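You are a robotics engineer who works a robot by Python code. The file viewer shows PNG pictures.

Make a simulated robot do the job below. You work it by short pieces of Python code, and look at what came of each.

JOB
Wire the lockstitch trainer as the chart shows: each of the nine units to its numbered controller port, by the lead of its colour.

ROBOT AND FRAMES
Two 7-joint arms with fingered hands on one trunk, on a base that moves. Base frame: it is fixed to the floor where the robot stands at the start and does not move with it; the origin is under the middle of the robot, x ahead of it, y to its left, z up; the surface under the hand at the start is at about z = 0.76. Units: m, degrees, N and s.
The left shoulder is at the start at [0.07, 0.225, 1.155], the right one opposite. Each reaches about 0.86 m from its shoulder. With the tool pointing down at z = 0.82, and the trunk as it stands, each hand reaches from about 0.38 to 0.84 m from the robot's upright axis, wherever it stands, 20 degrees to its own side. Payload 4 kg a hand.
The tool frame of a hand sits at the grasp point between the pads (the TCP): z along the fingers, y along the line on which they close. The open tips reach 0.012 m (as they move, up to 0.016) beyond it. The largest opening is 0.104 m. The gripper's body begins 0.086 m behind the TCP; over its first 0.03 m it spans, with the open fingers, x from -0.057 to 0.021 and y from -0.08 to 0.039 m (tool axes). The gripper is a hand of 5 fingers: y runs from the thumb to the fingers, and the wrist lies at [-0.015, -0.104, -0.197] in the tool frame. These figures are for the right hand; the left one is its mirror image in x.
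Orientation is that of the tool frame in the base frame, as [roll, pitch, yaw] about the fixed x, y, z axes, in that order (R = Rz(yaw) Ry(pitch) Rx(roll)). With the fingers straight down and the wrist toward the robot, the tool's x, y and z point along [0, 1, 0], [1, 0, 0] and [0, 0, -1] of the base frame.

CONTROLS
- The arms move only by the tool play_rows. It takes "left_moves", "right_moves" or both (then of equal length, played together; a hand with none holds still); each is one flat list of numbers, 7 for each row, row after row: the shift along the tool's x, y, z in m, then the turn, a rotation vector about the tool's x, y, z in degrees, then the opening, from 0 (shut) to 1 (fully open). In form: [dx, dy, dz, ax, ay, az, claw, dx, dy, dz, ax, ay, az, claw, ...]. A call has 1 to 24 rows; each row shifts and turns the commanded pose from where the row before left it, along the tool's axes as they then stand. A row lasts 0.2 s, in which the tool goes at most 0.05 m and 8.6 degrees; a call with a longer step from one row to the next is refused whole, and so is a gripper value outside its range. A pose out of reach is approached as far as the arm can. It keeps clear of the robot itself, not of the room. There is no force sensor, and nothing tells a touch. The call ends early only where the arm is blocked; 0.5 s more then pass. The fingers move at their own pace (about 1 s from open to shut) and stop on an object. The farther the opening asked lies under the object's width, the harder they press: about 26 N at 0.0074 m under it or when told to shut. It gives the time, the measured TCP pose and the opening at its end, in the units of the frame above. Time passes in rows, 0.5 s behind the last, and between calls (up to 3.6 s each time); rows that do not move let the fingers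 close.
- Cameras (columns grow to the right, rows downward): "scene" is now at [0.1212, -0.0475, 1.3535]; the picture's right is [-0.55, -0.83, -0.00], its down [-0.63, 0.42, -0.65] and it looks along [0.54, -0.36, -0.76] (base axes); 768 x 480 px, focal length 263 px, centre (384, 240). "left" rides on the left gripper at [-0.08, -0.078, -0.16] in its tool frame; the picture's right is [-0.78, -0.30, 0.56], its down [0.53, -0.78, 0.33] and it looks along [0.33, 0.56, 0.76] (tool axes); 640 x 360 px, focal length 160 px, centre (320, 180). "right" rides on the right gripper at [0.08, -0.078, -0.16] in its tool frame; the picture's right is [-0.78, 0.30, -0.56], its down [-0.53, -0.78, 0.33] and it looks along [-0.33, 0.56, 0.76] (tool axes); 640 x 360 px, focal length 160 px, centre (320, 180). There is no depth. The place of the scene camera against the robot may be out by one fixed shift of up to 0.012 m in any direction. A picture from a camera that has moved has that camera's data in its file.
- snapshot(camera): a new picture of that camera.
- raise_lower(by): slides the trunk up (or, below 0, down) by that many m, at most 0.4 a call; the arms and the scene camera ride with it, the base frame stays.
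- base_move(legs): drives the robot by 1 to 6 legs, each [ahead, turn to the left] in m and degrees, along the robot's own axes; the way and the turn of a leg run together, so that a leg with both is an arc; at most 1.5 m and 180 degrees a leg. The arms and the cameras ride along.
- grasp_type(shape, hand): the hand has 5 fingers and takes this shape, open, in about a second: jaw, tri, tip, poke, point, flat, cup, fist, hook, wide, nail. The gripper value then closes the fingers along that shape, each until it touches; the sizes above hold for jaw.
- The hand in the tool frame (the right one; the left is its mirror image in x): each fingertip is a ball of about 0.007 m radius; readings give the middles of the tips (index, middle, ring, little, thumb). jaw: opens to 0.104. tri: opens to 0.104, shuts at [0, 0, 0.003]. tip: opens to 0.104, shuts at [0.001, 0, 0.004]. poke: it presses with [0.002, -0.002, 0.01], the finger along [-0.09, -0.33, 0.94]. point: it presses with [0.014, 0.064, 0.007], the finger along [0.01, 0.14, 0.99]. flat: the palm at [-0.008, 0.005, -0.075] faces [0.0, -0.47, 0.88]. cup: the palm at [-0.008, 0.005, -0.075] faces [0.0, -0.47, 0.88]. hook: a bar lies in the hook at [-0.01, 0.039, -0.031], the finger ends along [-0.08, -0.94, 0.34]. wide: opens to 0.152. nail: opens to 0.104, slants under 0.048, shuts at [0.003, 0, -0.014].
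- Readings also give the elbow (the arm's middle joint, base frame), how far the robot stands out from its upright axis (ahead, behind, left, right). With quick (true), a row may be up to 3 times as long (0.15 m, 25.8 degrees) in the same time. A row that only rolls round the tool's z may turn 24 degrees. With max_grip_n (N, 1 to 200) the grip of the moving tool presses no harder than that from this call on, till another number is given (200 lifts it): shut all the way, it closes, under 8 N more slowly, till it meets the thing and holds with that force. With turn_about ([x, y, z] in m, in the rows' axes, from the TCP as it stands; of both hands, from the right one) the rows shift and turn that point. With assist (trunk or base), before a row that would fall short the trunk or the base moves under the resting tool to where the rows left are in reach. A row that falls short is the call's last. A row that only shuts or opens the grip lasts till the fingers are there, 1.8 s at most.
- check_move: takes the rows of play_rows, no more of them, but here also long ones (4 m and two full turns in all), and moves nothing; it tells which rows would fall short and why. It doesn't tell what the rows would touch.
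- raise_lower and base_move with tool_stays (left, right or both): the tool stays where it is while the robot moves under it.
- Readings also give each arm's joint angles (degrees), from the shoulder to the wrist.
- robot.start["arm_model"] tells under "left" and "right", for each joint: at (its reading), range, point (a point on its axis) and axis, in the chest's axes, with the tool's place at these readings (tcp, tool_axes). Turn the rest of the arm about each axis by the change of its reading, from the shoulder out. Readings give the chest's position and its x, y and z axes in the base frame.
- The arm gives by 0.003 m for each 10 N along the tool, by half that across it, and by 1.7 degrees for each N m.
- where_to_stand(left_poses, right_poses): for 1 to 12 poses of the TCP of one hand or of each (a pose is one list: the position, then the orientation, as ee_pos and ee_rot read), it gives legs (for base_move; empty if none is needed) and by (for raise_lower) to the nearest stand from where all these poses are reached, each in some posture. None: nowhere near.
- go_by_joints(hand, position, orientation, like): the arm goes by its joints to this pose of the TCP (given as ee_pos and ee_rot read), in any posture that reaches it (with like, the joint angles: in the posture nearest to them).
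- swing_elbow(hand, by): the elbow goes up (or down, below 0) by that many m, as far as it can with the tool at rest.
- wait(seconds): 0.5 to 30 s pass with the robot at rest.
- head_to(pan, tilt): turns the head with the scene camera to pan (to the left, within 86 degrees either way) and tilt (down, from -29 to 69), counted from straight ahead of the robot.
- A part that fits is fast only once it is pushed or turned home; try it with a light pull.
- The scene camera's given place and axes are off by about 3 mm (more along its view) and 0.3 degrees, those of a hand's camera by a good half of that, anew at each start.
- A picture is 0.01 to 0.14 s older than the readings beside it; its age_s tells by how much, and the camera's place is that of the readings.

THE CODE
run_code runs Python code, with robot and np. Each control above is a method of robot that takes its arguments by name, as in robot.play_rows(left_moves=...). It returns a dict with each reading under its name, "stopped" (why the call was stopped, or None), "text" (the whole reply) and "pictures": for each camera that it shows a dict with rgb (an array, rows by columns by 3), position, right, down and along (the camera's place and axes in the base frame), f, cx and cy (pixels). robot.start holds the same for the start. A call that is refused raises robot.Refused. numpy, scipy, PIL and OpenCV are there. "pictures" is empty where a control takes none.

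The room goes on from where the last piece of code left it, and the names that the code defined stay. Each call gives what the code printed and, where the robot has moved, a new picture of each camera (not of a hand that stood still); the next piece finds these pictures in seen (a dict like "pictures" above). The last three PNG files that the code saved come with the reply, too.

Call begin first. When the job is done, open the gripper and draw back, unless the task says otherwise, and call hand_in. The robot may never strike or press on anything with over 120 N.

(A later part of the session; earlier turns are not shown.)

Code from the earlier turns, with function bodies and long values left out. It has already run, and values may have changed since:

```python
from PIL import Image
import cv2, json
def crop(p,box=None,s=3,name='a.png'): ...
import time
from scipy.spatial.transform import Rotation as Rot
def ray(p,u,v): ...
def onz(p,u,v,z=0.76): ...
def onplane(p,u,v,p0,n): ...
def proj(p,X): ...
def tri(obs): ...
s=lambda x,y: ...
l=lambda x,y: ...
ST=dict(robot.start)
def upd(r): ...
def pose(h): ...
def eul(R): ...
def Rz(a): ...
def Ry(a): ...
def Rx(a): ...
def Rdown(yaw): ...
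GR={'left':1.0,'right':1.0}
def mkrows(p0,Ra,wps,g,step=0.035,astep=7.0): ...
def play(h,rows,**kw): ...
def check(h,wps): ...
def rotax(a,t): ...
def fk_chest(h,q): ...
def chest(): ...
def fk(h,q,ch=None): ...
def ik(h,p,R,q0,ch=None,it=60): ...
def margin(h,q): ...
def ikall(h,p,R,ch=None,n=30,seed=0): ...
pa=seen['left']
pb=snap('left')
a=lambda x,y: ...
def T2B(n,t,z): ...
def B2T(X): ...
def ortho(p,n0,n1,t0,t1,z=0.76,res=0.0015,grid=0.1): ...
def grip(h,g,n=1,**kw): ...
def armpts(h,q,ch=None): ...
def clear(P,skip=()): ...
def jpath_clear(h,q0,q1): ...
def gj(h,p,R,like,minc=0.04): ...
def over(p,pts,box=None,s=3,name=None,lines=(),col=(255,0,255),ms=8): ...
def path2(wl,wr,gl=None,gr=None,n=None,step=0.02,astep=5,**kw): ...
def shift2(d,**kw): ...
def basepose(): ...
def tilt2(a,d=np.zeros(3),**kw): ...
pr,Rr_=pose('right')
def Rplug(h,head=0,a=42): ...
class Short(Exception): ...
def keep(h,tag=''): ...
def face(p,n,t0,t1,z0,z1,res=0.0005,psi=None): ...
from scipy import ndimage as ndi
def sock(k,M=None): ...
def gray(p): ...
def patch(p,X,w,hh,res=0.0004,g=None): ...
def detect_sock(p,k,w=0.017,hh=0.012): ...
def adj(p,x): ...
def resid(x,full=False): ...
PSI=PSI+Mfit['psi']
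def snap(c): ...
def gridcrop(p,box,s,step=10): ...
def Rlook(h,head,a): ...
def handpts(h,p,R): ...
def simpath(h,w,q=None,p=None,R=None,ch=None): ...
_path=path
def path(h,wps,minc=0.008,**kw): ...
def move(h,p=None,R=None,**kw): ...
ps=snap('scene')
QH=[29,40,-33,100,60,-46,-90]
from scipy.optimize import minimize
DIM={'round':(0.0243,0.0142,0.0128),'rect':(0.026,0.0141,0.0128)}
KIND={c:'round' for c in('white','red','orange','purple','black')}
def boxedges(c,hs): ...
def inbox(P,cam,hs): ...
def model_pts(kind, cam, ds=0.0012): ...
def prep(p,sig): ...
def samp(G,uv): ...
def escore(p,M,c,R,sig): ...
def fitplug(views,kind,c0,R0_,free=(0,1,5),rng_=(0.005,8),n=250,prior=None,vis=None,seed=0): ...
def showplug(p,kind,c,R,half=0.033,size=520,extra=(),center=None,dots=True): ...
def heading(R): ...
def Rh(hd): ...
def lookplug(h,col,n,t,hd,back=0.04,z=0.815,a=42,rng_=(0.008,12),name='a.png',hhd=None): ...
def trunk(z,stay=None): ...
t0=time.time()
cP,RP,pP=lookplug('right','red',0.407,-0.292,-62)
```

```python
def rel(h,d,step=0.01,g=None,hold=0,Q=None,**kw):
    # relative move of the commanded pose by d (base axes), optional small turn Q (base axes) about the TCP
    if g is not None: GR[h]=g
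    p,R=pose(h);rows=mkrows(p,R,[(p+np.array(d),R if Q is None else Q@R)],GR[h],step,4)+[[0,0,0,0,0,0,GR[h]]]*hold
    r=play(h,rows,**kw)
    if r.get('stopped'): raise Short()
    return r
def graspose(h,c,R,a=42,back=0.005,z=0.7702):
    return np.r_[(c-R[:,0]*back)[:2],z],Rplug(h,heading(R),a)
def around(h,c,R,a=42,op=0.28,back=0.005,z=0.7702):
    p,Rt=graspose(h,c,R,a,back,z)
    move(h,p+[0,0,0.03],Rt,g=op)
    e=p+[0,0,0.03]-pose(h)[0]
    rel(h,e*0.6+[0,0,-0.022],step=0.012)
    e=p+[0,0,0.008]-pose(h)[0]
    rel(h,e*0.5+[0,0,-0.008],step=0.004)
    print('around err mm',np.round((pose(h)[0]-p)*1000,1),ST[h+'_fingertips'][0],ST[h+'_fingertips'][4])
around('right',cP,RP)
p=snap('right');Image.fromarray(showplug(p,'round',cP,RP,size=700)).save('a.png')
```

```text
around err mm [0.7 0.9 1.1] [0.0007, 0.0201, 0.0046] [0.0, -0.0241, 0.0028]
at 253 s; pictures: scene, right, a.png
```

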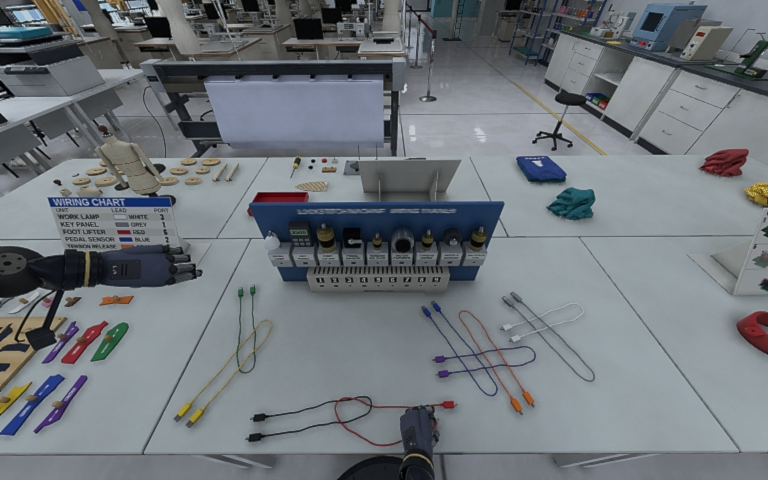

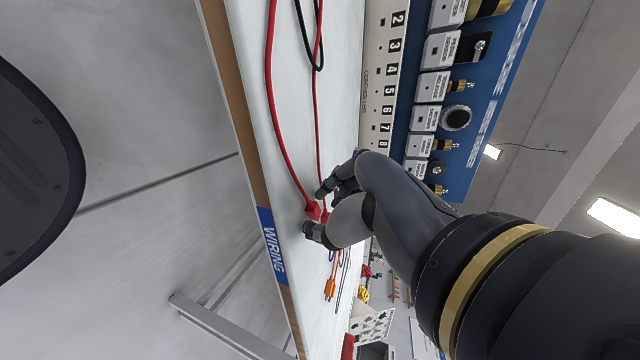

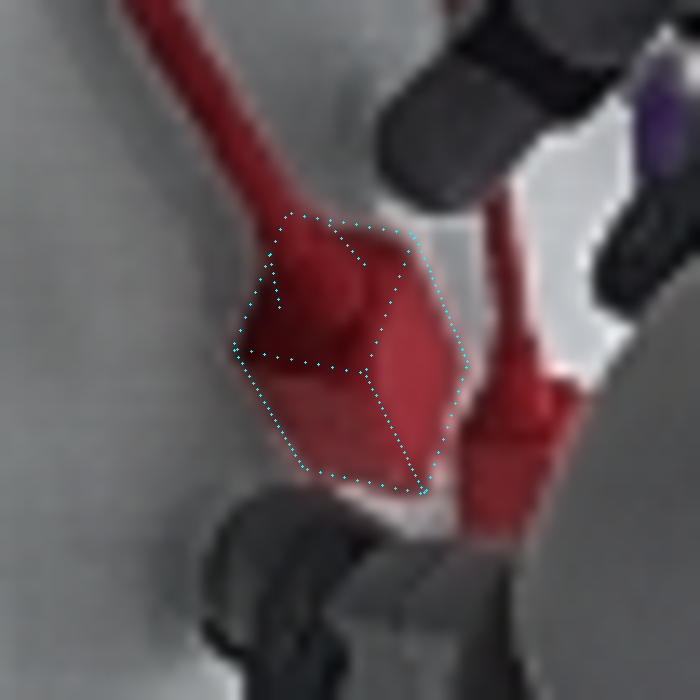

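```python
def close(h,f1=7,f2=26):
    grip(h,0,max_grip_n=f1);w1=ST[h+'_grip_width']
    grip(h,0,n=2,max_grip_n=f2)
    print('closed',w1,ST[h+'_grip_width'],ST[h+'_fingertips'][0],ST[h+'_fingertips'][4])
pg,Rg=pose('right')
close('right')
p0=snap('right')
rel('right',[0,0,0.03],step=0.008)
p1=snap('right')
pt,Rt=pose('right');cH=Rg.T@(cP-pg);RH=Rg.T@RP
Image.fromarray(np.hstack([showplug(p0,'round',cP,RP,size=600),showplug(p1,'round',pt+Rt@cH,Rt@RH,size=600)])).save('a.png')
```

```text
closed 0.0108 0.0057 [0.0008, 0.0087, 0.0042] [-0.0026, -0.0138, 0.0022]
at 256 s; pictures: scene, right, a.png
```

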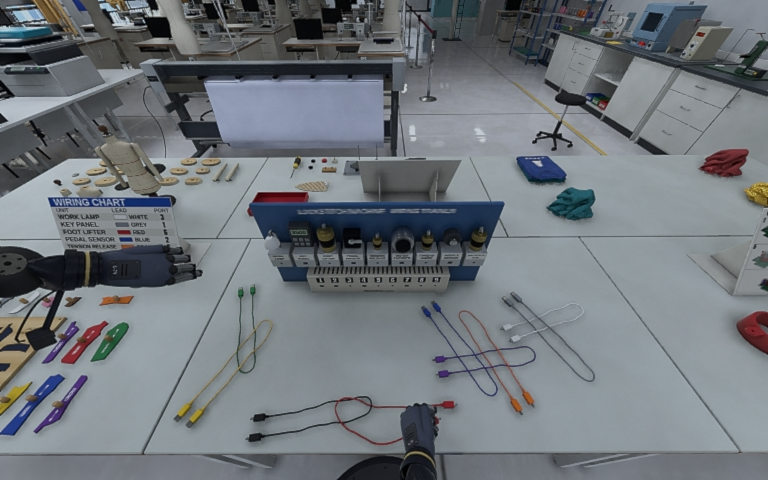

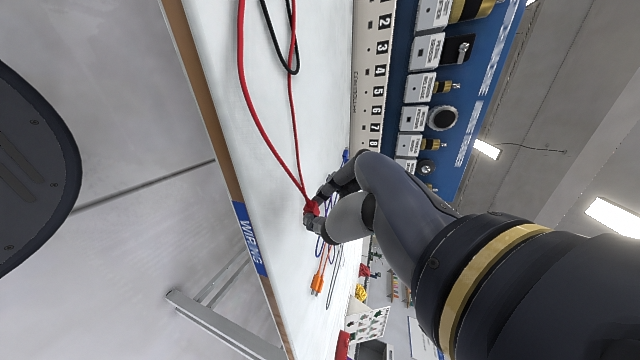

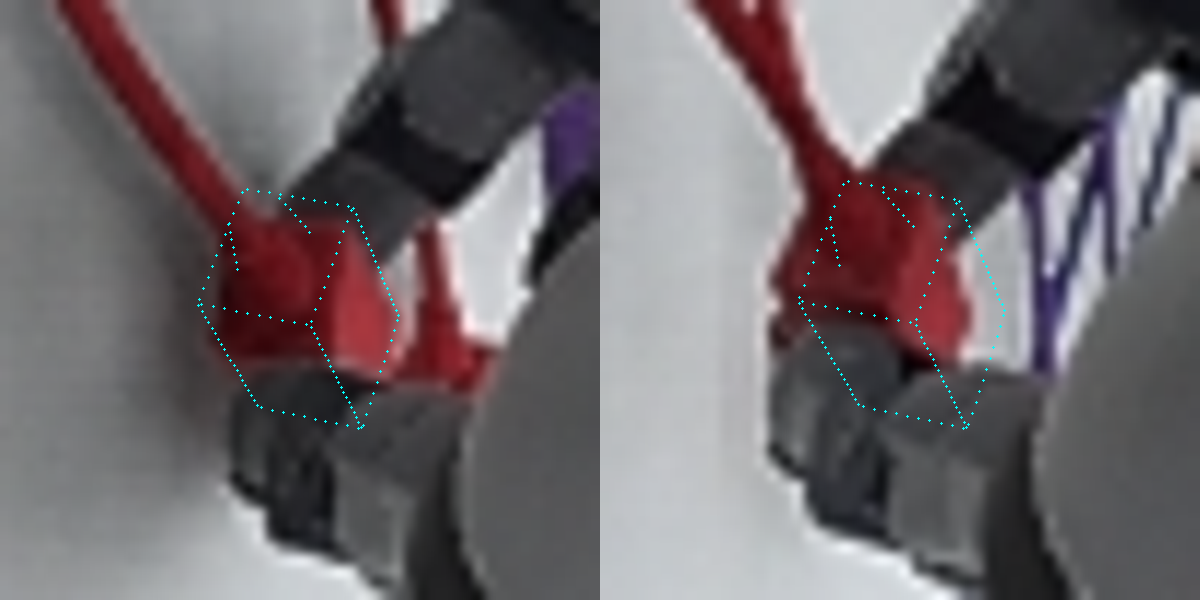

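```python
path('right',[(T2B(0.50,-0.30,0.85),Rplug('right',-40)),(T2B(0.62,-0.22,0.85),Rplug('right',0))],step=0.02,astep=5)
trunk(1.24,stay='both')
CAMT={}
for h in('left','right'):
    p=snap(h);pt,Rt=p['tcp'];CAMT[h]=(Rt.T@(p['position']-pt),Rt.T@np.column_stack([p['right'],p['down'],p['along']]))
print(CAMT)
OTHER={'left':'right','right':'left'}
def hand_dense(h,p,R):
    sx=1 if h=='right' else -1
    P=np.array([[0,0.02,0.0,0.015],[0,-0.025,0.0,0.015],[0,0.042,-0.04,0.015],[0,-0.042,-0.04,0.016],[-0.035,0.025,-0.055,0.022],[-0.015,0,-0.1,0.045],[-0.015,-0.06,-0.14,0.042],[-0.015,-0.104,-0.197,0.055],[0.088,-0.09,-0.178,0.032],[0.04,-0.1,-0.19,0.02]])
    P[:,0]*=sx
    return np.c_[P[:,:3]@R.T+p,P[:,3]]
def sph_clear(A,B): return (np.linalg.norm(A[:,None,:3]-B[None,:,:3],axis=2)-A[:,None,3]-B[None,:,3]).min()
def seg_clear(a,b,S):
    d=b-a;s_=np.clip((S[:,:3]-a)@d/(d@d),0,1);return (np.linalg.norm(a+s_[:,None]*d-S[:,:3],axis=1)-S[:,3]).min()
def findlook(h,X,az,el,N=6000,seed=0,q0=None,others=None,dmin=0.09,dmax=0.24,top=3,minc=0.03):
    # az: angle of the camera from straight behind the plug (T frame), + to the left
    g=np.random.default_rng(seed);cp,cR=CAMT[h];sx=1 if h=='left' else -1;o=OTHER[h]
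    if others is None: others=np.vstack([hand_dense(o,*pose(o)),armpts(o,ST[o+'_joint angles'])[8:]])
    C=[]
    for i in range(N):
        A=np.radians(g.uniform(*az));E=np.radians(g.uniform(*el));D=g.uniform(dmin,dmax)
        v=T2B(-np.cos(A)*np.cos(E),np.sin(A)*np.cos(E),np.sin(E));cam=X+D*v
        u=sx*g.uniform(50,230);w=g.uniform(-115,115);dc=np.array([u,w,160.]);nn=np.linalg.norm(dc);dc/=nn
        ax=np.cross(dc,-v);Q=rotax(ax,np.arctan2(np.linalg.norm(ax),dc@-v));Rc=rotax(v,g.uniform(0,2*np.pi))@Q
        Rt=Rc@cR.T;pt=cam-Rt@cp;H=hand_dense(h,pt,Rt)
        if min(clear(H).values())<minc or sph_clear(H,others)<0.04: continue
        C.append((D*(160/nn)**1.5/160*1000,pt,Rt,D,np.degrees(A),np.degrees(E),u,w))
    C.sort(key=lambda c:c[0]);out=[]
    for c in C[:150]:
        q,e=ik(h,c[1],c[2],ST[h+'_joint angles'] if q0 is None else q0,it=40)
        if e>1e-3 or margin(h,q).min()<10: continue
        Ap=armpts(h,q)
        if min(clear(Ap[8:]).values())<0.03 or sph_clear(Ap,others)<0.04: continue
        out.append(c+(q,))
        if len(out)>=top: break
    for c in out: print('res %.2f D %.3f az %.0f el %.0f uv %.0f %.0f'%(c[0],c[3],c[4],c[5],c[6],c[7]),B2T(c[1]-X),np.round(c[8]))
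    return out
Xp=T2B(0.77,-0.203,0.805)
oth=hand_dense('right',T2B(0.755,-0.203,0.808),Rplug('right'))
LK=findlook('left',Xp,(50,85),(15,40),others=oth,top=6)
print();LK2=findlook('left',Xp,(30,80),(45,65),others=oth,top=6)
```

```text
{'left': (array([-0.0806, -0.078 , -0.1612]), array([[-0.7749,  0.5352,  0.3363],
       [-0.2957, -0.7772,  0.5553],
       [ 0.5586,  0.3309,  0.7606]])), 'right': (array([ 0.078 , -0.079 , -0.1604]), array([[-0.7765, -0.5351, -0.3328],
       [ 0.2972, -0.7766,  0.5555],
       [-0.5556,  0.3323,  0.7621]]))}

res 0.57 D 0.211 az 37 el 61 uv 227 -23 [-0.091   0.1655  0.0194] [ 21.   0. -25.  91. -22. -98.  63.]
res 0.60 D 0.234 az 36 el 51 uv 224 -88 [-0.1257  0.1759  0.0069] [ 18.  11. -29.  99.  -6. -97.  64.]
res 0.63 D 0.218 az 59 el 60 uv 205 60 [-0.0845  0.153   0.0053] [ 19.  -8. -15.  88. -25. -95.  78.]
at 261 s; pictures: scene, right
```

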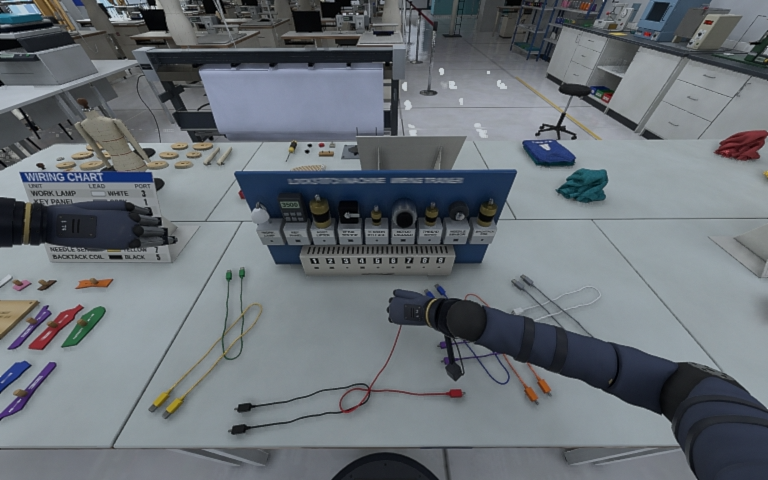

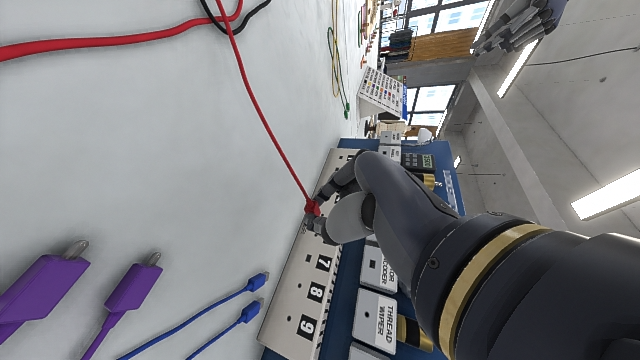

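```python
def findlook(h,X,az,el,N=8000,seed=0,q0=None,others=None,dmin=0.09,dmax=0.30,top=3,minc=0.03,umax=230):
    g=np.random.default_rng(seed);cp,cR=CAMT[h];sx=1 if h=='left' else -1;o=OTHER[h]
    if others is None: others=np.vstack([hand_dense(o,*pose(o)),armpts(o,ST[o+'_joint angles'])[8:]])
    C=[];c0,C0=chest();sh=c0+C0@[0.07,0.225*sx,0]
    for i in range(N):
        A=np.radians(g.uniform(*az));E=np.radians(g.uniform(*el));D=g.uniform(dmin,dmax)
        v=T2B(-np.cos(A)*np.cos(E),np.sin(A)*np.cos(E),np.sin(E));cam=X+D*v
        u=sx*g.uniform(50,umax);w=g.uniform(-115,115);dc=np.array([u,w,160.]);nn=np.linalg.norm(dc);dc/=nn
        ax=np.cross(dc,-v);Q=rotax(ax,np.arctan2(np.linalg.norm(ax),dc@-v));Rc=rotax(v,g.uniform(0,2*np.pi))@Q
        Rt=Rc@cR.T;pt=cam-Rt@cp;H=hand_dense(h,pt,Rt)
        wv=H[7,:3]-sh
        if np.linalg.norm(wv)>0.63 or (wv/np.linalg.norm(wv))@(Rt@[0,0.6,0.8])<-0.35: continue
        if min(clear(H).values())<minc or sph_clear(H,others)<0.035: continue
        C.append((D*(160/nn)**1.5/160*1000,pt,Rt,D,np.degrees(A),np.degrees(E),u,w))
    C.sort(key=lambda c:c[0]);out=[]
    for c in C[:200]:
        for qq in ([q0] if q0 is not None else [ST[h+'_joint angles'],[21,0,-25,91,-22,-98,63],[60,40,-80,70,20,-90,0]]):
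            q,e=ik(h,c[1],c[2],qq,it=30)
            if e>1e-3 or margin(h,q).min()<12: continue
            Ap=armpts(h,q)
            if min(clear(Ap[8:]).values())<0.03 or sph_clear(Ap,others)<0.035: continue
            out.append(c+(q,));break
        if len(out)>=top: break
    for c in out: print('res %.2f D %.3f az %.0f el %.0f uv %.0f %.0f'%(c[0],c[3],c[4],c[5],c[6],c[7]),B2T(c[1]-X),np.round(c[8]))
    return out
t0=time.time()
LK=findlook('left',Xp,(50,85),(15,40),others=oth,top=6)
print(time.time()-t0);LK2=findlook('left',Xp,(30,80),(45,65),others=oth,top=6)
```

```text
res 0.51 D 0.206 az 68 el 23 uv 229 -101 [-0.0624  0.015   0.1942] [ 32.  20. -36.  72. -48.  65. -21.]
res 0.59 D 0.230 az 68 el 24 uv 222 -99 [-0.0916  0.0275  0.1937] [  82.   31. -127.   79. -141.  -61.  101.]
res 0.61 D 0.232 az 61 el 39 uv 221 -82 [-0.2046  0.0371  0.0451] [  18.   11.  -22.   94.   57. -102.  122.]
res 0.61 D 0.239 az 68 el 29 uv 227 -83 [-0.1352  0.0137  0.1719] [ 42.  34. -58.  84. -47.  62. -32.]
res 0.61 D 0.235 az 71 el 32 uv 222 -85 [-0.0691  0.01    0.2036] [ 48.  30. -60.  76. -35.  58. -19.]
res 0.63 D 0.239 az 65 el 33 uv 218 -89 [-0.1989  0.0266  0.0853] [  17.    9.  -16.   92.   70. -101.  130.]
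2.989297389984131
res 0.56 D 0.218 az 39 el 56 uv 222 -95 [-0.1056  0.1788  0.0132] [ 21.   4. -23.  93. -12. -98.  50.]
res 0.60 D 0.231 az 50 el 52 uv 215 106 [-0.0417  0.1815  0.0055] [ 13.   2. -20.  92. -28. -71.  86.]
res 0.60 D 0.241 az 51 el 62 uv 228 -99 [-0.0949  0.1971  0.052 ] [  46.   25.  -54.   89.   28. -102.   68.]
res 0.65 D 0.241 az 34 el 49 uv 228 -36 [-0.1057  0.1814  0.0133] [  8.  -4. -15. 102. -28. -82.  55.]
res 0.65 D 0.254 az 40 el 50 uv 216 109 [-0.0859  0.181   0.0193] [  8.  -1. -23.  99. -37. -80.  95.]
res 0.66 D 0.217 az 54 el 64 uv 180 94 [-0.0846  0.1394  0.0121] [ 20. -11. -19.  85. -34. -98.  93.]
at 261 s; pictures: none, as the robot has not moved
```

```python
VHI=(LK2[1][1]-Xp,LK2[1][2],LK2[1][8]);VLO=(LK[5][1]-Xp,LK[5][2],LK[5][8])
X=pose('right')[0]+T2B(0.015,0,0)
print(B2T(pose('left')[0]),ST['left_joint angles'])
move('left',T2B(0.56,0.2,1.02))
gj('left',T2B(0.55,0.16,1.0),VHI[1],VHI[2])
move('left',X+VHI[0]);pa=snap('left')
move('left',X+VHI[0]+T2B(0,0.0,0.03),Rot.from_matrix([VHI[1],VLO[1]]).mean().as_matrix());pb=snap('left')
pr=snap('right');pt,Rt=pr['tcp']
Image.fromarray(np.hstack([showplug(p,'round',pt+Rt@cH,Rt@RH,half=0.045,size=600) for p in(pa,pb,pr)])).save('a.png')
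```

```text
[0.6184 0.251  1.0991] [-19.8, 77.1, 33.3, 104.4, 116.6, -64.5, -100.3]
gj left [  -5.   23.   13.  142.    6. -101.   65.] e 0.0313 {'table': np.float64(0.169), 'trainer': np.float64(0.207), 'chart': np.float64(0.415), 'card2': np.float64(1.438), 'panel': np.float64(0.253), 'enc': np.float64(0.378)}
Traceback (most recent call last):
  File "code40", line 6, in <module>
    gj('left',T2B(0.55,0.16,1.0),VHI[1],VHI[2])
    ~~^^^^^^^^^^^^^^^^^^^^^^^^^^^^^^^^^^^^^^^^^
  File "code11", line 29, in gj
    if e>2e-3 or min(c.values())<minc: raise Exception('gj not safe')
                                       ^^^^^^^^^^^^^^^^^^^^^^^^^^^^^^
Exception: gj not safe
at 263 s; pictures: scene, left
```

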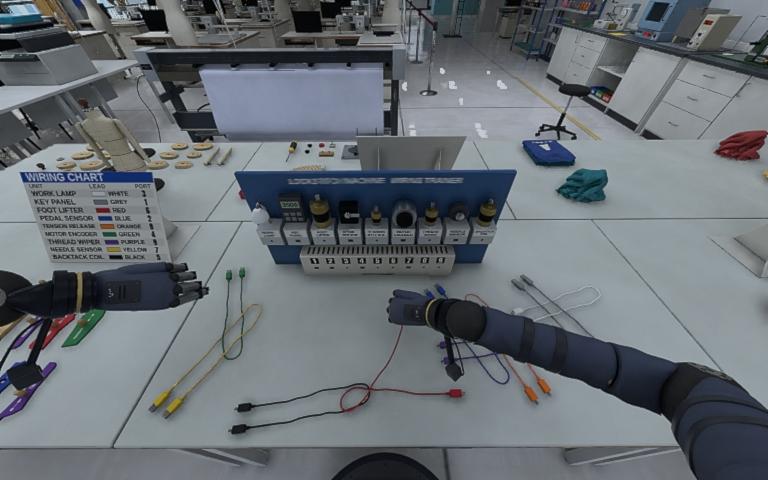

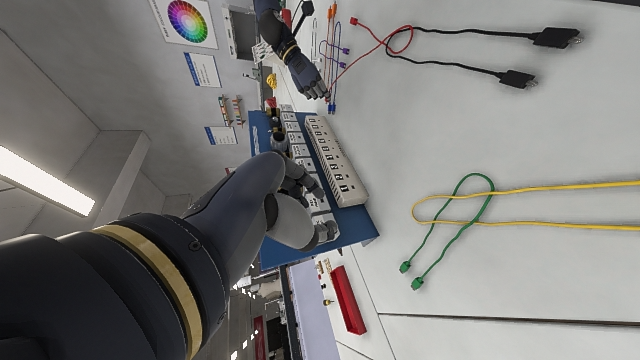

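```python
print(np.round(B2T(VHI[1].T).T,2))
move('right',T2B(0.70,-0.203,0.83),step=0.02)
X=pose('right')[0]+T2B(0.015,0,0)
move('left',T2B(0.66,0.12,0.92))
print(simpath('left',[(T2B(0.66,0.08,0.90),VHI[1]),(X+VHI[0],VHI[1])]))
path('left',[(T2B(0.66,0.08,0.90),VHI[1]),(X+VHI[0],VHI[1])]);pa=snap('left')
pr=snap('right');pt,Rt=pr['tcp']
Image.fromarray(np.hstack([showplug(p,'round',pt+Rt@cH,Rt@RH,half=0.045,size=700) for p in(pa,pr)])).save('a.png')
```

```text
[[-0.72  0.58  0.39]
 [ 0.54  0.81 -0.22]
 [-0.44  0.05 -0.9 ]]
(array([  0.5331, -21.    ,  -1.9061, 106.0974, -39.575 , -62.71  ,  60.8545]), np.float64(9.868151346598575e-05), np.float64(2.0), {'table': np.float64(0.09172707479341126), 'trainer': np.float64(0.09417497500189521), 'chart': np.float64(0.3931746072051364), 'card2': np.float64(1.2355176260448189), 'panel': np.float64(0.14117497500189513), 'enc': np.float64(0.15185075958901603)})
left at T [ 0.6756 -0.0196  0.8398] err mm [1.5 1.4 4.7] deg 0.3 w 0.0321 q [9.8, 11.7, -29.5, 106.5, -23.6, -82.4, 92.6]
at 272 s; pictures: scene, right, left, a.png
```

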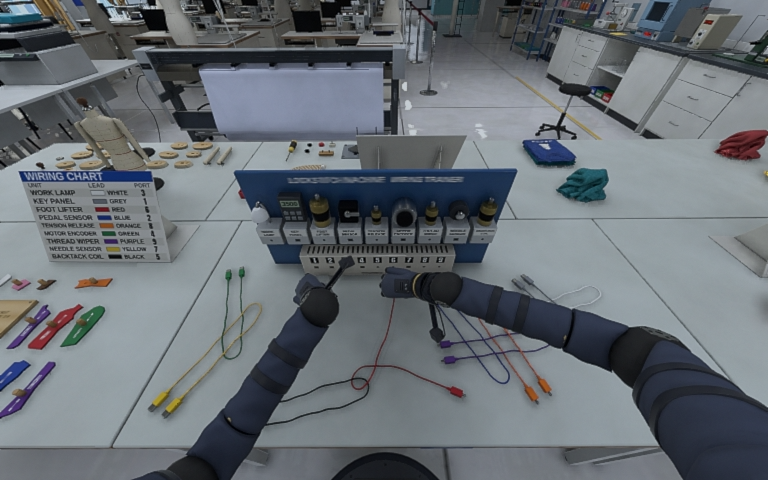

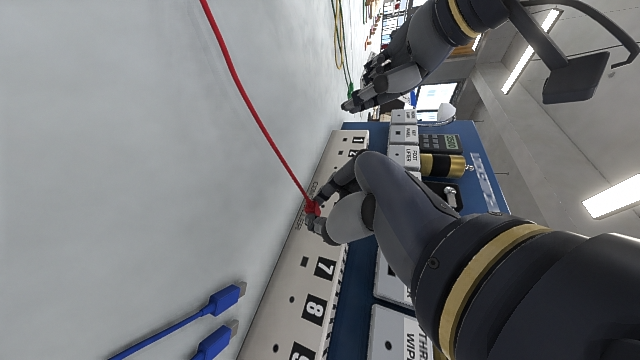

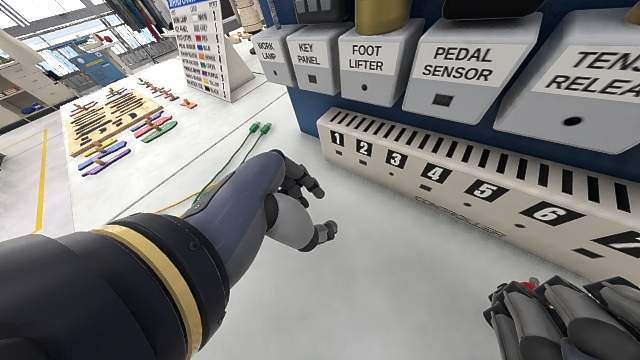

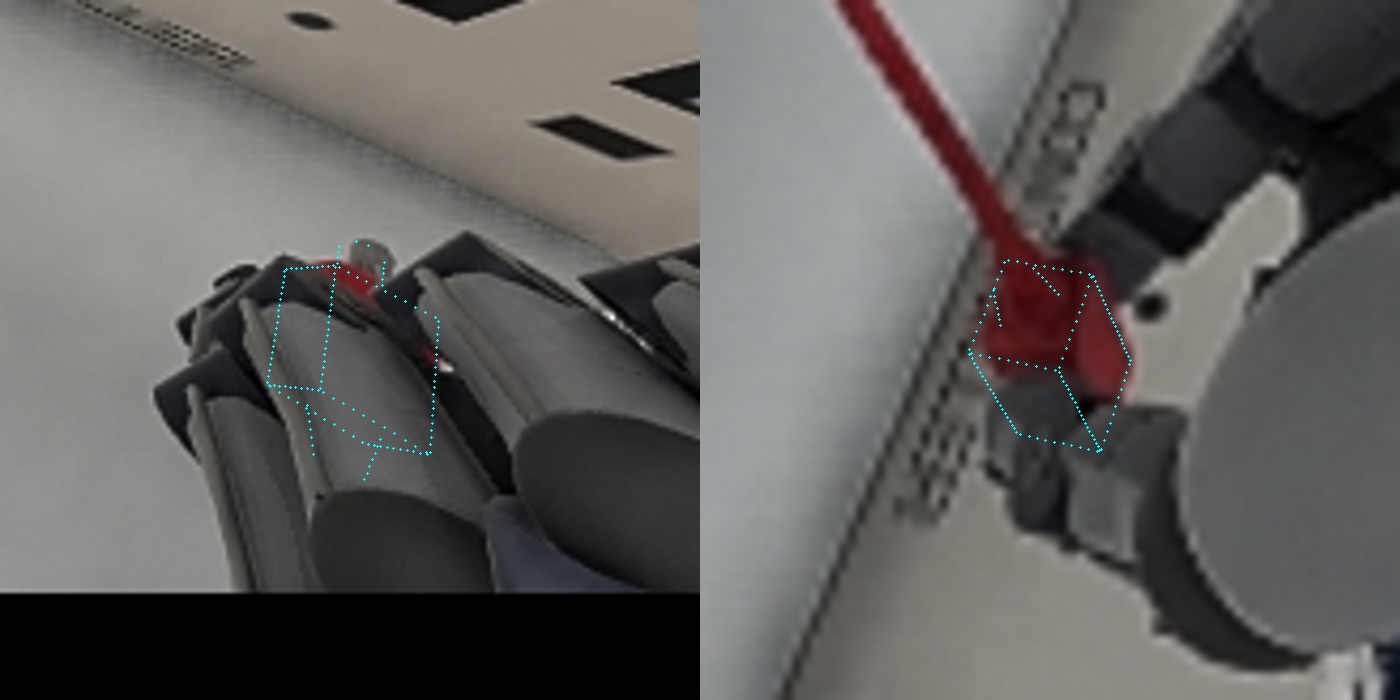

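```python
def camview(h,pt,Rt):
    cp,cR=CAMT[h];C=Rt@cR
    return dict(position=pt+Rt@cp,right=C[:,0],down=C[:,1],along=C[:,2],f=159.9,cx=320.,cy=180.)
oth=hand_dense('right',*pose('right'))
for hd in(-50,-70,-90,-110,-130):
  for a in(42,55):
    Rt=Rplug('left',hd,a);cam=X+T2B(-0.06,0.22,0.05);pt=cam-Rt@CAMT['left'][0];H=hand_dense('left',pt,Rt)
    q,e=ik('left',pt,Rt,[20,20,-30,95,80,-70,-120])
    print(hd,a,B2T(pt-X),proj(camview('left',pt,Rt),X).round(),{k:round(float(v),3) for k,v in clear(H).items() if v<0.05},sph_clear(H,oth).round(3),np.round(q),round(e,4))
LK=findlook('left',X,(65,90),(5,25),top=8,N=12000)
```

```text
-50 42 [-0.0119  0.0414 -0.0158] [304. 214.] {'table': 0.039, 'trainer': 0.027} -0.022 [  38.   12.  -35.   60.   82.  -78. -139.] 0.0001
-50 55 [-0.0052  0.0333  0.0236] [335. 203.] {'trainer': 0.041} -0.018 [  35.   14.  -30.   67.   88.  -75. -146.] 0.0
-70 42 [-0.0759  0.0357 -0.0158] [316. 276.] {'table': 0.039, 'trainer': 0.037} -0.006 [  39.   14.  -41.   63.   87.  -90. -148.] 0.0
-70 55 [-0.0723  0.0258  0.0236] [355. 262.] {'trainer': 0.044} -0.019 [  36.   15.  -35.   67.   93.  -89. -155.] 0.0
-90 42 [-0.138   0.0523 -0.0158] [341. 368.] {'table': 0.039} 0.037 [  39.   16.  -46.   67.   89. -101. -158.] 0.0
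-90 55 [-0.138   0.0418  0.0236] [391. 347.] {} 0.025 [  37.   17.  -41.   69.   97. -102. -163.] 0.0001
-110 42 [-0.1907  0.0891 -0.0158] [410. 578.] {'table': 0.039} 0.065 [  39.   19.  -52.   72.   89. -113. -168.] 0.0
-110 55 [-0.1943  0.0792  0.0236] [484. 544.] {} 0.066 [  39.   20.  -49.   72.  100. -113. -170.] 0.0122
-130 42 [-0.2276  0.1417 -0.0158] [1367. 3226.] {'table': 0.039} 0.078 [  47.   26.  -71.   77.   96. -113. -170.] 0.0578
-130 55 [-0.2343  0.1336  0.0236] [1993. 3504.] {} 0.097 [  47.   27.  -68.   75.  107. -113. -170.] 0.0869
res 0.45 D 0.186 az 68 el 11 uv 229 -112 [-0.0154  0.0584  0.1873] [  51.   37.  -85.   78. -151.  -60.  120.]
res 0.50 D 0.187 az 67 el 22 uv 226 -56 [0.009  0.0203 0.1832] [  62.   35.  -94.   79. -151.  -48.  139.]
res 0.51 D 0.183 az 67 el 20 uv 195 -112 [-0.1845  0.0048  0.0336] [  9.  10. -17.  89.  77. -90. 104.]
res 0.51 D 0.185 az 74 el 21 uv 221 -43 [-0.1758  0.0206  0.0293] [  14.   10.  -18.   89.   71. -100.  121.]
res 0.52 D 0.203 az 67 el 19 uv 226 -88 [-0.1848  0.0138  0.0734] [  8.   9. -13.  94.  83. -96. 125.]
res 0.52 D 0.197 az 66 el 16 uv 215 -97 [-0.0533  0.028   0.1859] [  67.   39. -108.   87. -143.  -54.  103.]
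res 0.54 D 0.195 az 65 el 21 uv 204 -98 [-0.1884  0.0088  0.0351] [  7.  10. -17.  94.  74. -90. 111.]
res 0.54 D 0.195 az 68 el 11 uv 217 51 [-0.0279  0.0329  0.1638] [ 30.  10. -20.  61. -49.  86.  15.]
at 272 s; pictures: none, as the robot has not moved
```

```python
oth=hand_dense('right',T2B(0.745,-0.203,0.808),Rplug('right'))
LK=findlook('left',Xp,(66,80),(10,24),others=oth,top=6,N=25000,q0=[32,20,-36,72,-48,65,-21],umax=205,dmin=0.16,dmax=0.24,minc=0.025)
for c in LK: print(np.round(B2T(c[2].T).T,2).tolist())
```

```text
res 0.55 D 0.196 az 73 el 22 uv 200 -96 [-0.1835  0.0291  0.0428] [ 31.  24. -46.  72. -78.  78. -79.]
res 0.55 D 0.203 az 71 el 12 uv 202 -106 [-0.0443  0.0548  0.1845] [ 30.  16. -29.  61. -39.  74. -29.]
res 0.56 D 0.213 az 71 el 20 uv 204 -114 [-0.1883  0.0378  0.0723] [ 27.  25. -41.  74. -71.  80. -77.]
res 0.58 D 0.208 az 73 el 14 uv 193 -111 [-0.1752  0.0381  0.0866] [ 27.  22. -38.  67. -64.  84. -78.]
res 0.60 D 0.221 az 73 el 16 uv 204 -106 [-0.0602  0.0562  0.1911] [ 32.  20. -32.  65. -42.  75. -28.]
res 0.60 D 0.207 az 74 el 16 uv 193 -87 [-0.1783  0.0367  0.0595] [ 28.  23. -42.  69. -71.  81. -79.]
[[-0.94, -0.26, -0.21], [0.24, -0.1, -0.97], [0.23, -0.96, 0.16]]
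[[-0.29, -0.73, 0.62], [0.32, -0.69, -0.65], [0.9, 0.01, 0.43]]
[[-0.93, -0.34, -0.14], [0.23, -0.23, -0.94], [0.29, -0.91, 0.3]]
[[-0.9, -0.42, -0.07], [0.24, -0.37, -0.9], [0.36, -0.83, 0.44]]
[[-0.33, -0.77, 0.55], [0.25, -0.63, -0.73], [0.91, -0.11, 0.4]]
[[-0.93, -0.36, -0.12], [0.22, -0.24, -0.95], [0.31, -0.9, 0.3]]
at 272 s; pictures: none, as the robot has not moved
```

```python
MIR=Rz(PSI)@np.diag([1,-1,1])@Rz(-PSI)
VIEW={'left':(LK[1][1]-Xp,LK[1][2])};VIEW['right']=(MIR@VIEW['left'][0],MIR@VIEW['left'][1]@np.diag([-1,1,1]));QV=LK[1][8]
move('left',T2B(0.64,0.1,0.93))
move('left',T2B(0.62,0.2,1.05),Rplug('left',0))
gj('left',T2B(0.62,0.15,1.1),VIEW['left'][1],QV)
def view(h,X,d=(0,0,0)):
    move(h,X+VIEW[h][0]+T2B(*d),VIEW[h][1])
view('left',X,(0,0.08,0.03));view('left',X)
pa=snap('left');pr=snap('right');pt,Rt=pr['tcp']
Image.fromarray(np.hstack([showplug(p,'round',pt+Rt@cH,Rt@RH,half=0.06,size=800) for p in(pa,pr)])).save('a.png')
```

```text
gj left [ 11.  53.  -6.  78. -17.  92. -16.] e 0.0001 {'table': np.float64(0.153), 'trainer': np.float64(0.134), 'chart': np.float64(0.217), 'card2': np.float64(1.509), 'panel': np.float64(0.153), 'enc': np.float64(0.377)}
Traceback (most recent call last):
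  File "code44", line 6, in <module>
    gj('left',T2B(0.62,0.15,1.1),VIEW['left'][1],QV)
    ~~^^^^^^^^^^^^^^^^^^^^^^^^^^^^^^^^^^^^^^^^^^^^^^
  File "code11", line 30, in gj
    r=upd(robot.go_by_joints(hand=h,position=[float(x) for x in p],orientation=eul(R),like=[float(x) for x in q]))
          ~~~~~~~~~~~~~~~~~~^^^^^^^^^^^^^^^^^^^^^^^^^^^^^^^^^^^^^^^^^^^^^^^^^^^^^^^^^^^^^^^^^^^^^^^^^^^^^^^^^^^^^
Refused: it found no way there; nothing moved
at 278 s; pictures: scene, left
```

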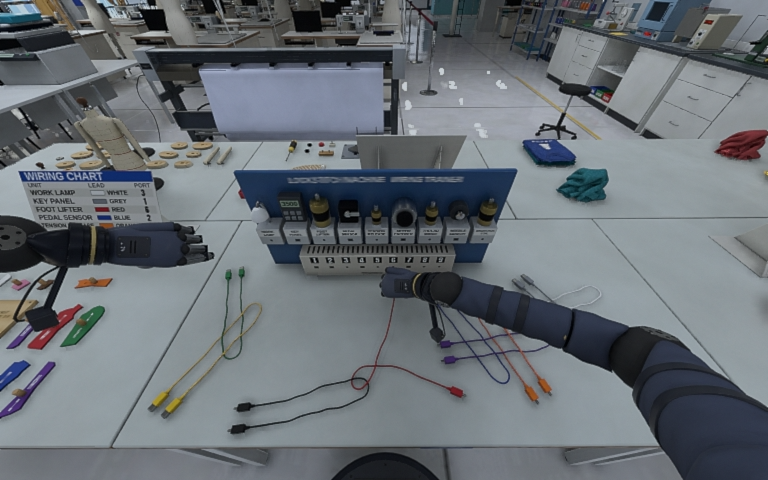

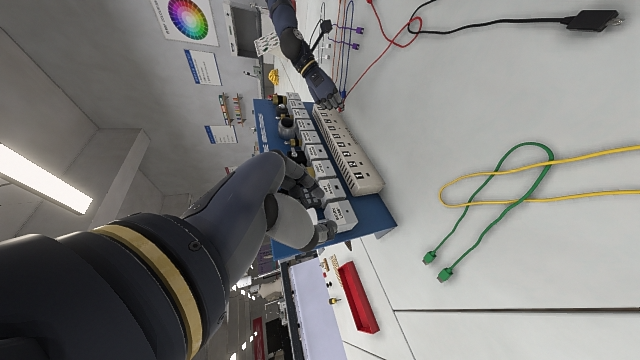

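```python
def goq(h,qs,minc=0.05,seg=60):
    q=np.array(ST[h+'_joint angles'],float);L=[]
    o=OTHER[h];oth=np.vstack([hand_dense(o,*pose(o)),armpts(o,ST[o+'_joint angles'])[8:]])
    for q1 in qs:
        q1=np.array(q1,float);c=jpath_clear(h,q,q1)
        oc=min(sph_clear(armpts(h,q+(q1-q)*s_),oth) for s_ in np.linspace(0,1,10))
        if min(c.values())<minc or oc<0.04: print('goq unsafe',c,oc);raise Short()
        n=int(np.ceil(np.abs(q1-q).max()/seg));L+=[q+(q1-q)*(i+1)/n for i in range(n)];q=q1
    for qq in L:
        p,R,_=fk(h,qq)
        upd(robot.go_by_joints(hand=h,position=[float(x) for x in p],orientation=eul(R),like=[float(x) for x in qq]))
        d=np.abs(np.array(ST[h+'_joint angles'])-qq).max()
        if d>25: print('goq posture differs',np.round(qq),ST[h+'_joint angles'])
    print(h,'q',ST[h+'_joint angles'],B2T(pose(h)[0]))
print(ST['left_joint angles'])
qt,e=ik('left',T2B(0.62,0.15,1.1),VIEW['left'][1],QV)
q=np.array(ST['left_joint angles'])
for s_ in np.linspace(0,1,7): print(B2T(fk('left',q+(qt-q)*s_)[0]),end=' ')
qa=q.copy();qa[5]=-15;qa[0]-=15
qb=qt.copy();qb[5]=25;qb[0]-=20;qb[3]+=15
for x,y in((q,qa),(qa,qb),(qb,qt)): print(jpath_clear('left',x,y),B2T(fk('left',y)[0]))
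```

```text
[-42.3, 83.6, 40.2, 111.4, 119.8, -46.3, -101.6]
[0.6203 0.2018 1.0493] [0.6917 0.3129 1.0819] [0.7172 0.3862 1.1395] [0.7132 0.3945 1.1911] [0.6953 0.3379 1.2091] [0.6662 0.2423 1.1775] [0.62 0.15 1.1 ] {'table': np.float64(0.238), 'trainer': np.float64(0.133), 'chart': np.float64(0.341), 'card2': np.float64(1.519), 'panel': np.float64(0.174), 'enc': np.float64(0.39)} [0.6546 0.2375 1.0061]
{'table': np.float64(0.068), 'trainer': np.float64(0.087), 'chart': np.float64(0.244), 'card2': np.float64(1.516), 'panel': np.float64(0.128), 'enc': np.float64(0.368)} [0.6985 0.2085 0.9337]
{'table': np.float64(0.068), 'trainer': np.float64(0.079), 'chart': np.float64(0.273), 'card2': np.float64(1.49), 'panel': np.float64(0.125), 'enc': np.float64(0.351)} [0.62 0.15 1.1 ]
at 278 s; pictures: none, as the robot has not moved
```

```python
def view(h,X,d=(0,0,0)):
    move(h,X+VIEW[h][0]+T2B(*d),VIEW[h][1])
goq('left',[qt])
view('left',X,(0,0.08,0.03));view('left',X)
pa=snap('left');pr=snap('right');pt,Rt=pr['tcp']
Image.fromarray(np.hstack([showplug(p,'round',pt+Rt@cH,Rt@RH,half=0.06,size=800) for p in(pa,pr)])).save('a.png')
```

```text
Traceback (most recent call last):
  File "code46", line 4, in <module>
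    goq('left',[qt])
    ~~~^^^^^^^^^^^^^
  File "code45", line 12, in goq
    upd(robot.go_by_joints(hand=h,position=[float(x) for x in p],orientation=eul(R),like=[float(x) for x in qq]))
        ~~~~~~~~~~~~~~~~~~^^^^^^^^^^^^^^^^^^^^^^^^^^^^^^^^^^^^^^^^^^^^^^^^^^^^^^^^^^^^^^^^^^^^^^^^^^^^^^^^^^^^^^
Refused: it found no way there; nothing moved
at 281 s; pictures: scene, left
```

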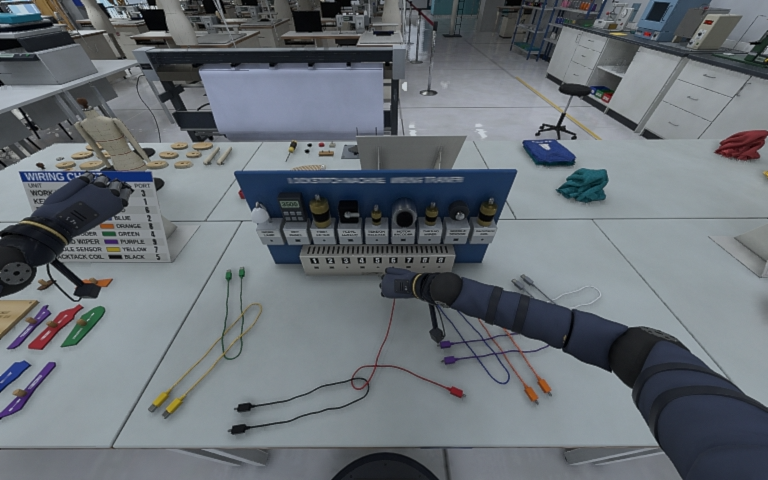

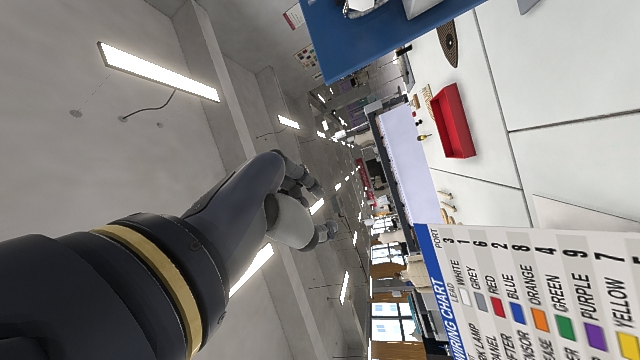

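```python
print(ST['left_joint angles'],B2T(pose('left')[0]))
w=[(X+VIEW['left'][0]+T2B(0,0.2,0.08),VIEW['left'][1]),(X+VIEW['left'][0],VIEW['left'][1])]
print(check('left',w)[:600])
print(simpath('left',w))
for q in(qt,QV):
    p,R,pts=fk('left',q);cam=p+R@CAMT['left'][0];print(seg_clear(pts[3],pts[5],np.array([np.r_[cam,0]])))
```

```text
[-26.7, 74.8, 25.2, 100.1, 76.3, 1.5, -73.8] [0.7175 0.3856 1.1402]
every row is in reach
left fingertips at the last pose, as now bent (base frame): [[0.543, -0.41, 1.016], [0.551, -0.354, 1.002], [0.549, -0.34, 1.013], [0.546, -0.329, 1.021], [0.586, -0.393, 1.015]]
(array([-64.    , 145.    ,  22.8865,  93.917 ,  73.2817,  89.4925, -99.2494]), np.float64(0.27271466488611884), np.float64(2.0), {'table': np.float64(0.0671931216042281), 'trainer': np.float64(0.09393274166722831), 'chart': np.float64(0.24966024968365147), 'card2': np.float64(1.2072806525233022), 'panel': np.float64(0.13489845485767943), 'enc': np.float64(0.12771537517297848)})
0.10554519183385004
0.10554620563104604
at 281 s; pictures: scene
```

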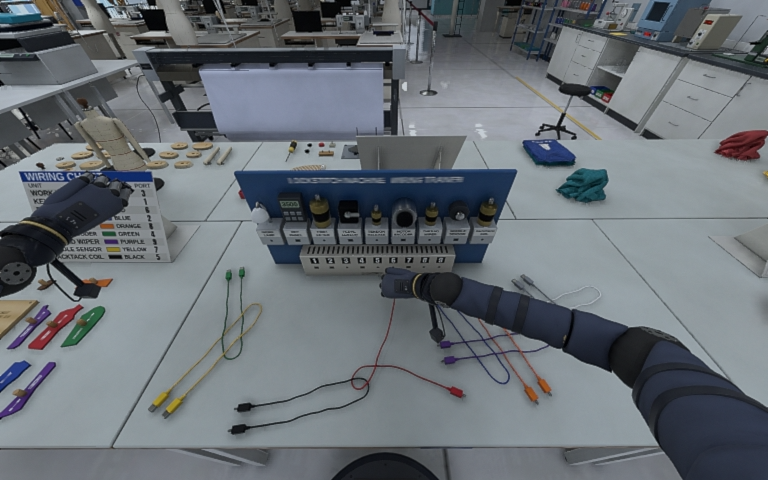

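```python
def staged(h,p1,R1,n=4,minc=0.05):
    p,R=pose(h);rv=Rot.from_matrix(R.T@R1).as_rotvec()
    for i in range(1,n+1):
        pp=p+(p1-p)*i/n;RR=R@Rot.from_rotvec(rv*i/n).as_matrix()
        if min(clear(hand_dense(h,pp,RR)).values())<minc: print('staged unsafe');raise Short()
        _path(h,[(pp,RR)]);print(ST[h+'_joint angles'],round(min(clear(armpts(h,ST[h+'_joint angles'])).values()),3))
staged('left',X+VIEW['left'][0]+T2B(0,0.22,0.1),VIEW['left'][1])
```

```text
[-48.5, 82.7, 31.7, 100.7, 51.3, 30.0, -48.7] 0.152
[-52.8, 99.5, 17.4, 95.2, 57.4, 61.2, -55.5] 0.117
[-66.7, 116.3, 18.7, 88.3, 57.7, 84.0, -62.8] 0.113
left at T [0.6779 0.1126 1.1195] err mm [ 6.4 40.4  5.4] deg 10.7 w 0.0321 q [-67.0, 138.3, -0.7, 84.8, 71.5, 105.6, -72.8]
clock: 286.0
left_ee_pos: [0.6682, -0.1606, 1.1195]
left_ee_rot: [11.7, -66.9, 109.3]
left_grip_width: 0.0321
left_shape: tip
left_fingertips: [[0.0004, 0.0237, 0.004], [0.0095, -0.0042, -0.0471], [0.0246, -0.0078, -0.0546], [0.0373, -0.0072, -0.0625], [0.0006, -0.023, 0.0033]]
left_joint angles: [-67.0, 138.3, -0.7, 84.8, 71.5, 105.6, -72.8]
left_elbow: [0.5092, 0.0792, 1.3203]
left hand out of r
Traceback (most recent call last):
  File "code48", line 8, in <module>
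    staged('left',X+VIEW['left'][0]+T2B(0,0.22,0.1),VIEW['left'][1])
    ~~~~~~^^^^^^^^^^^^^^^^^^^^^^^^^^^^^^^^^^^^^^^^^^^^^^^^^^^^^^^^^^
  File "code48", line 7, in staged
    _path(h,[(pp,RR)]);print(ST[h+'_joint angles'],round(min(clear(armpts(h,ST[h+'_joint angles'])).values()),3))
    ~~~~~^^^^^^^^^^^^^
  File "code24", line 13, in path
    if r.get('stopped') or np.linalg.norm(e)>tol or ea>3: print(r['text'][:400]); raise Short()
                                                                                  ^^^^^^^^^^^^^
Short
at 286 s; pictures: scene, left
```

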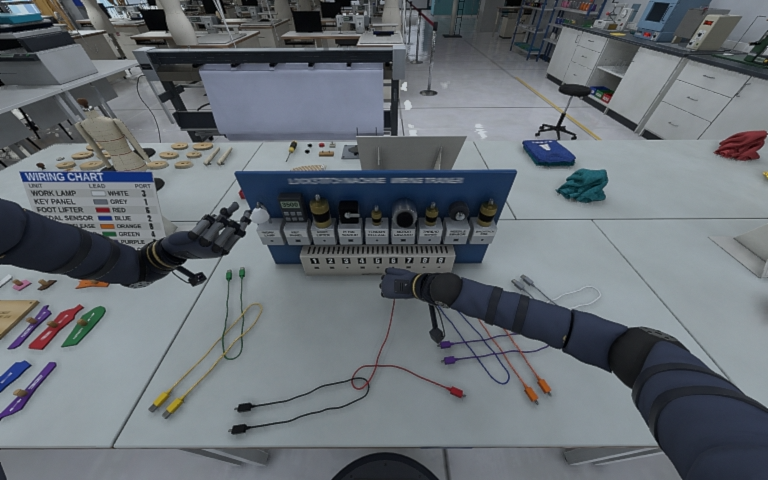

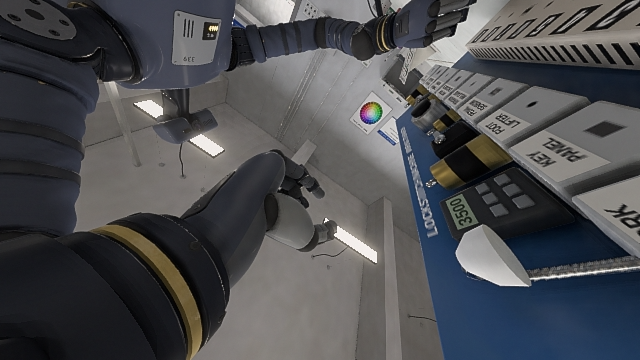

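```python
r=upd(robot.swing_elbow(hand='left',by=-0.3));print(ST['left_joint angles'],ST['left_elbow'],B2T(pose('left')[0]))
```

```text
[-66.1, 135.8, 1.8, 85.4, 69.0, 102.9, -71.6] [0.5028, 0.0915, 1.3155] [0.677  0.1106 1.1197]
at 287 s; pictures: scene
```

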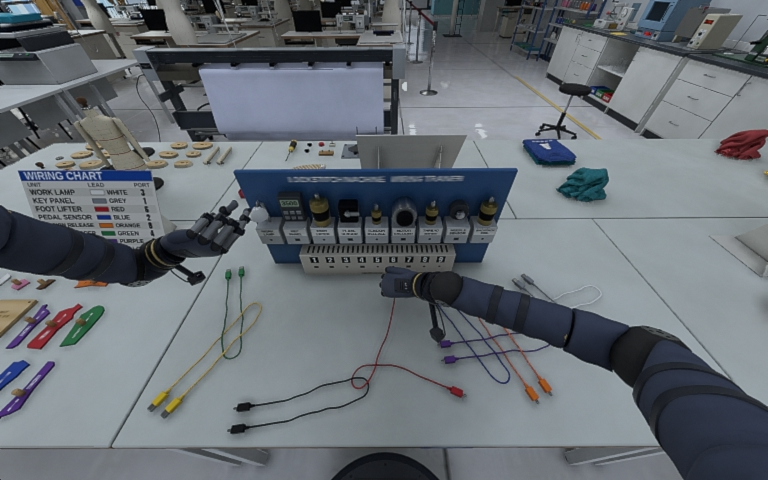

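```python
q=np.array(ST['left_joint angles'])
qt,e=ik('left',T2B(0.62,0.15,1.12),VIEW['left'][1],QV)
for s_ in np.linspace(0,1,7): print(B2T(fk('left',q+(qt-q)*s_)[0]),end=' ')
print(jpath_clear('left',q,qt))
try: goq('left',[qt],seg=45)
except robot.Refused as ex: print(ex,ST['left_joint angles'])
```

```text
[0.6766 0.1109 1.12  ] [0.6449 0.1722 1.1663] [0.607  0.2156 1.1834] [0.5779 0.237  1.175 ] [0.5687 0.2336 1.1516] [0.584  0.2042 1.1281] [0.6199 0.15   1.12  ] {'table': np.float64(0.173), 'trainer': np.float64(0.111), 'chart': np.float64(0.274), 'card2': np.float64(1.456), 'panel': np.float64(0.15), 'enc': np.float64(0.327)}
it found no way there; nothing moved [-66.1, 135.8, 1.8, 85.4, 69.0, 102.9, -71.6]
at 287 s; pictures: scene
```

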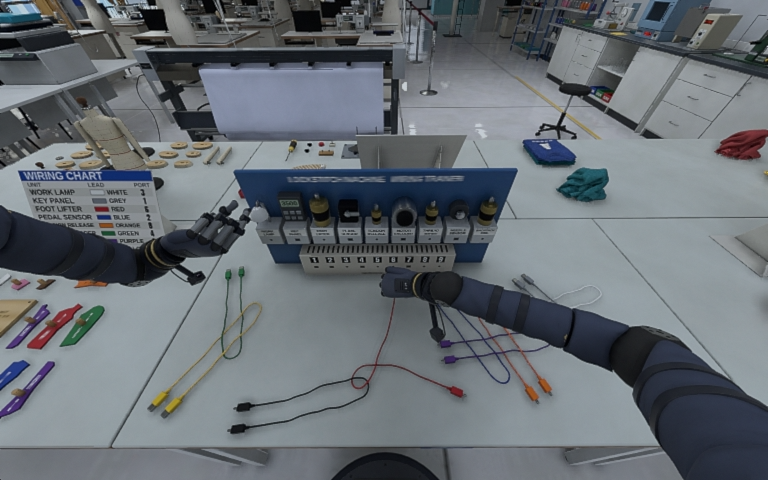

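```python
def trygj(h,p,R,like,minc=0.05):
    q,e=ik(h,p,R,like);c=jpath_clear(h,ST[h+'_joint angles'],q)
    if e>2e-3 or min(c.values())<minc: print('skip',e,c);return False
    try:
        upd(robot.go_by_joints(hand=h,position=[float(x) for x in p],orientation=eul(R),like=[float(x) for x in q]));print('ok',np.round(q),ST[h+'_joint angles']);return True
    except robot.Refused as ex: print('refused',np.round(q),ex);return False
for hd,a in((-40,60),(-20,42),(0,42)):
    if trygj('left',T2B(0.62,0.2,1.08),Rplug('left',hd,a),[20,35,-35,90,-100,50,60]): break
```

```text
ok [ 19.  70.  -6.  86. -45.  88.  33.] [17.9, 70.8, -6.5, 86.7, -43.9, 86.8, 32.1]
at 291 s; pictures: scene, left
```

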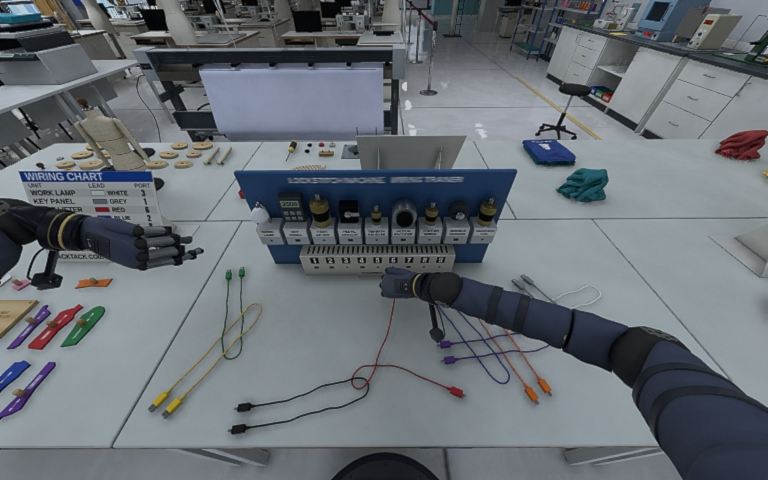

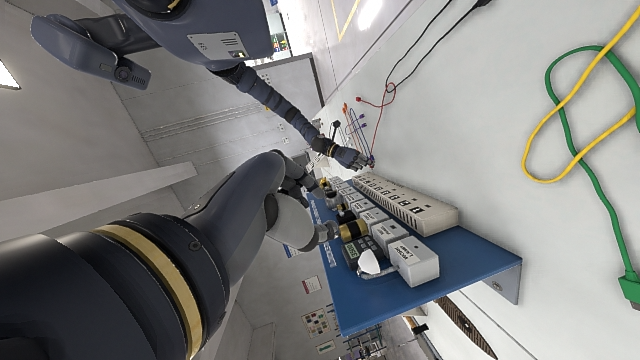

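```python
upd(robot.swing_elbow(hand='left',by=-0.1));print(ST['left_joint angles'])
view('left',X,(0,0.15,0.05));print(ST['left_joint angles'])
view('left',X);print(ST['left_joint angles'])
pa=snap('left');pr=snap('right');pt,Rt=pr['tcp']
Image.fromarray(np.hstack([showplug(p,'round',pt+Rt@cH,Rt@RH,half=0.06,size=800) for p in(pa,pr)])).save('a.png')
```

```text
[22.6, 46.2, 17.9, 86.6, -68.8, 108.8, 46.7]
[18.4, 13.5, 12.3, 82.2, -58.9, 94.7, 0.4]
[16.4, 11.4, -12.6, 81.6, -55.9, 74.5, -15.3]
at 296 s; pictures: scene, left, a.png
```

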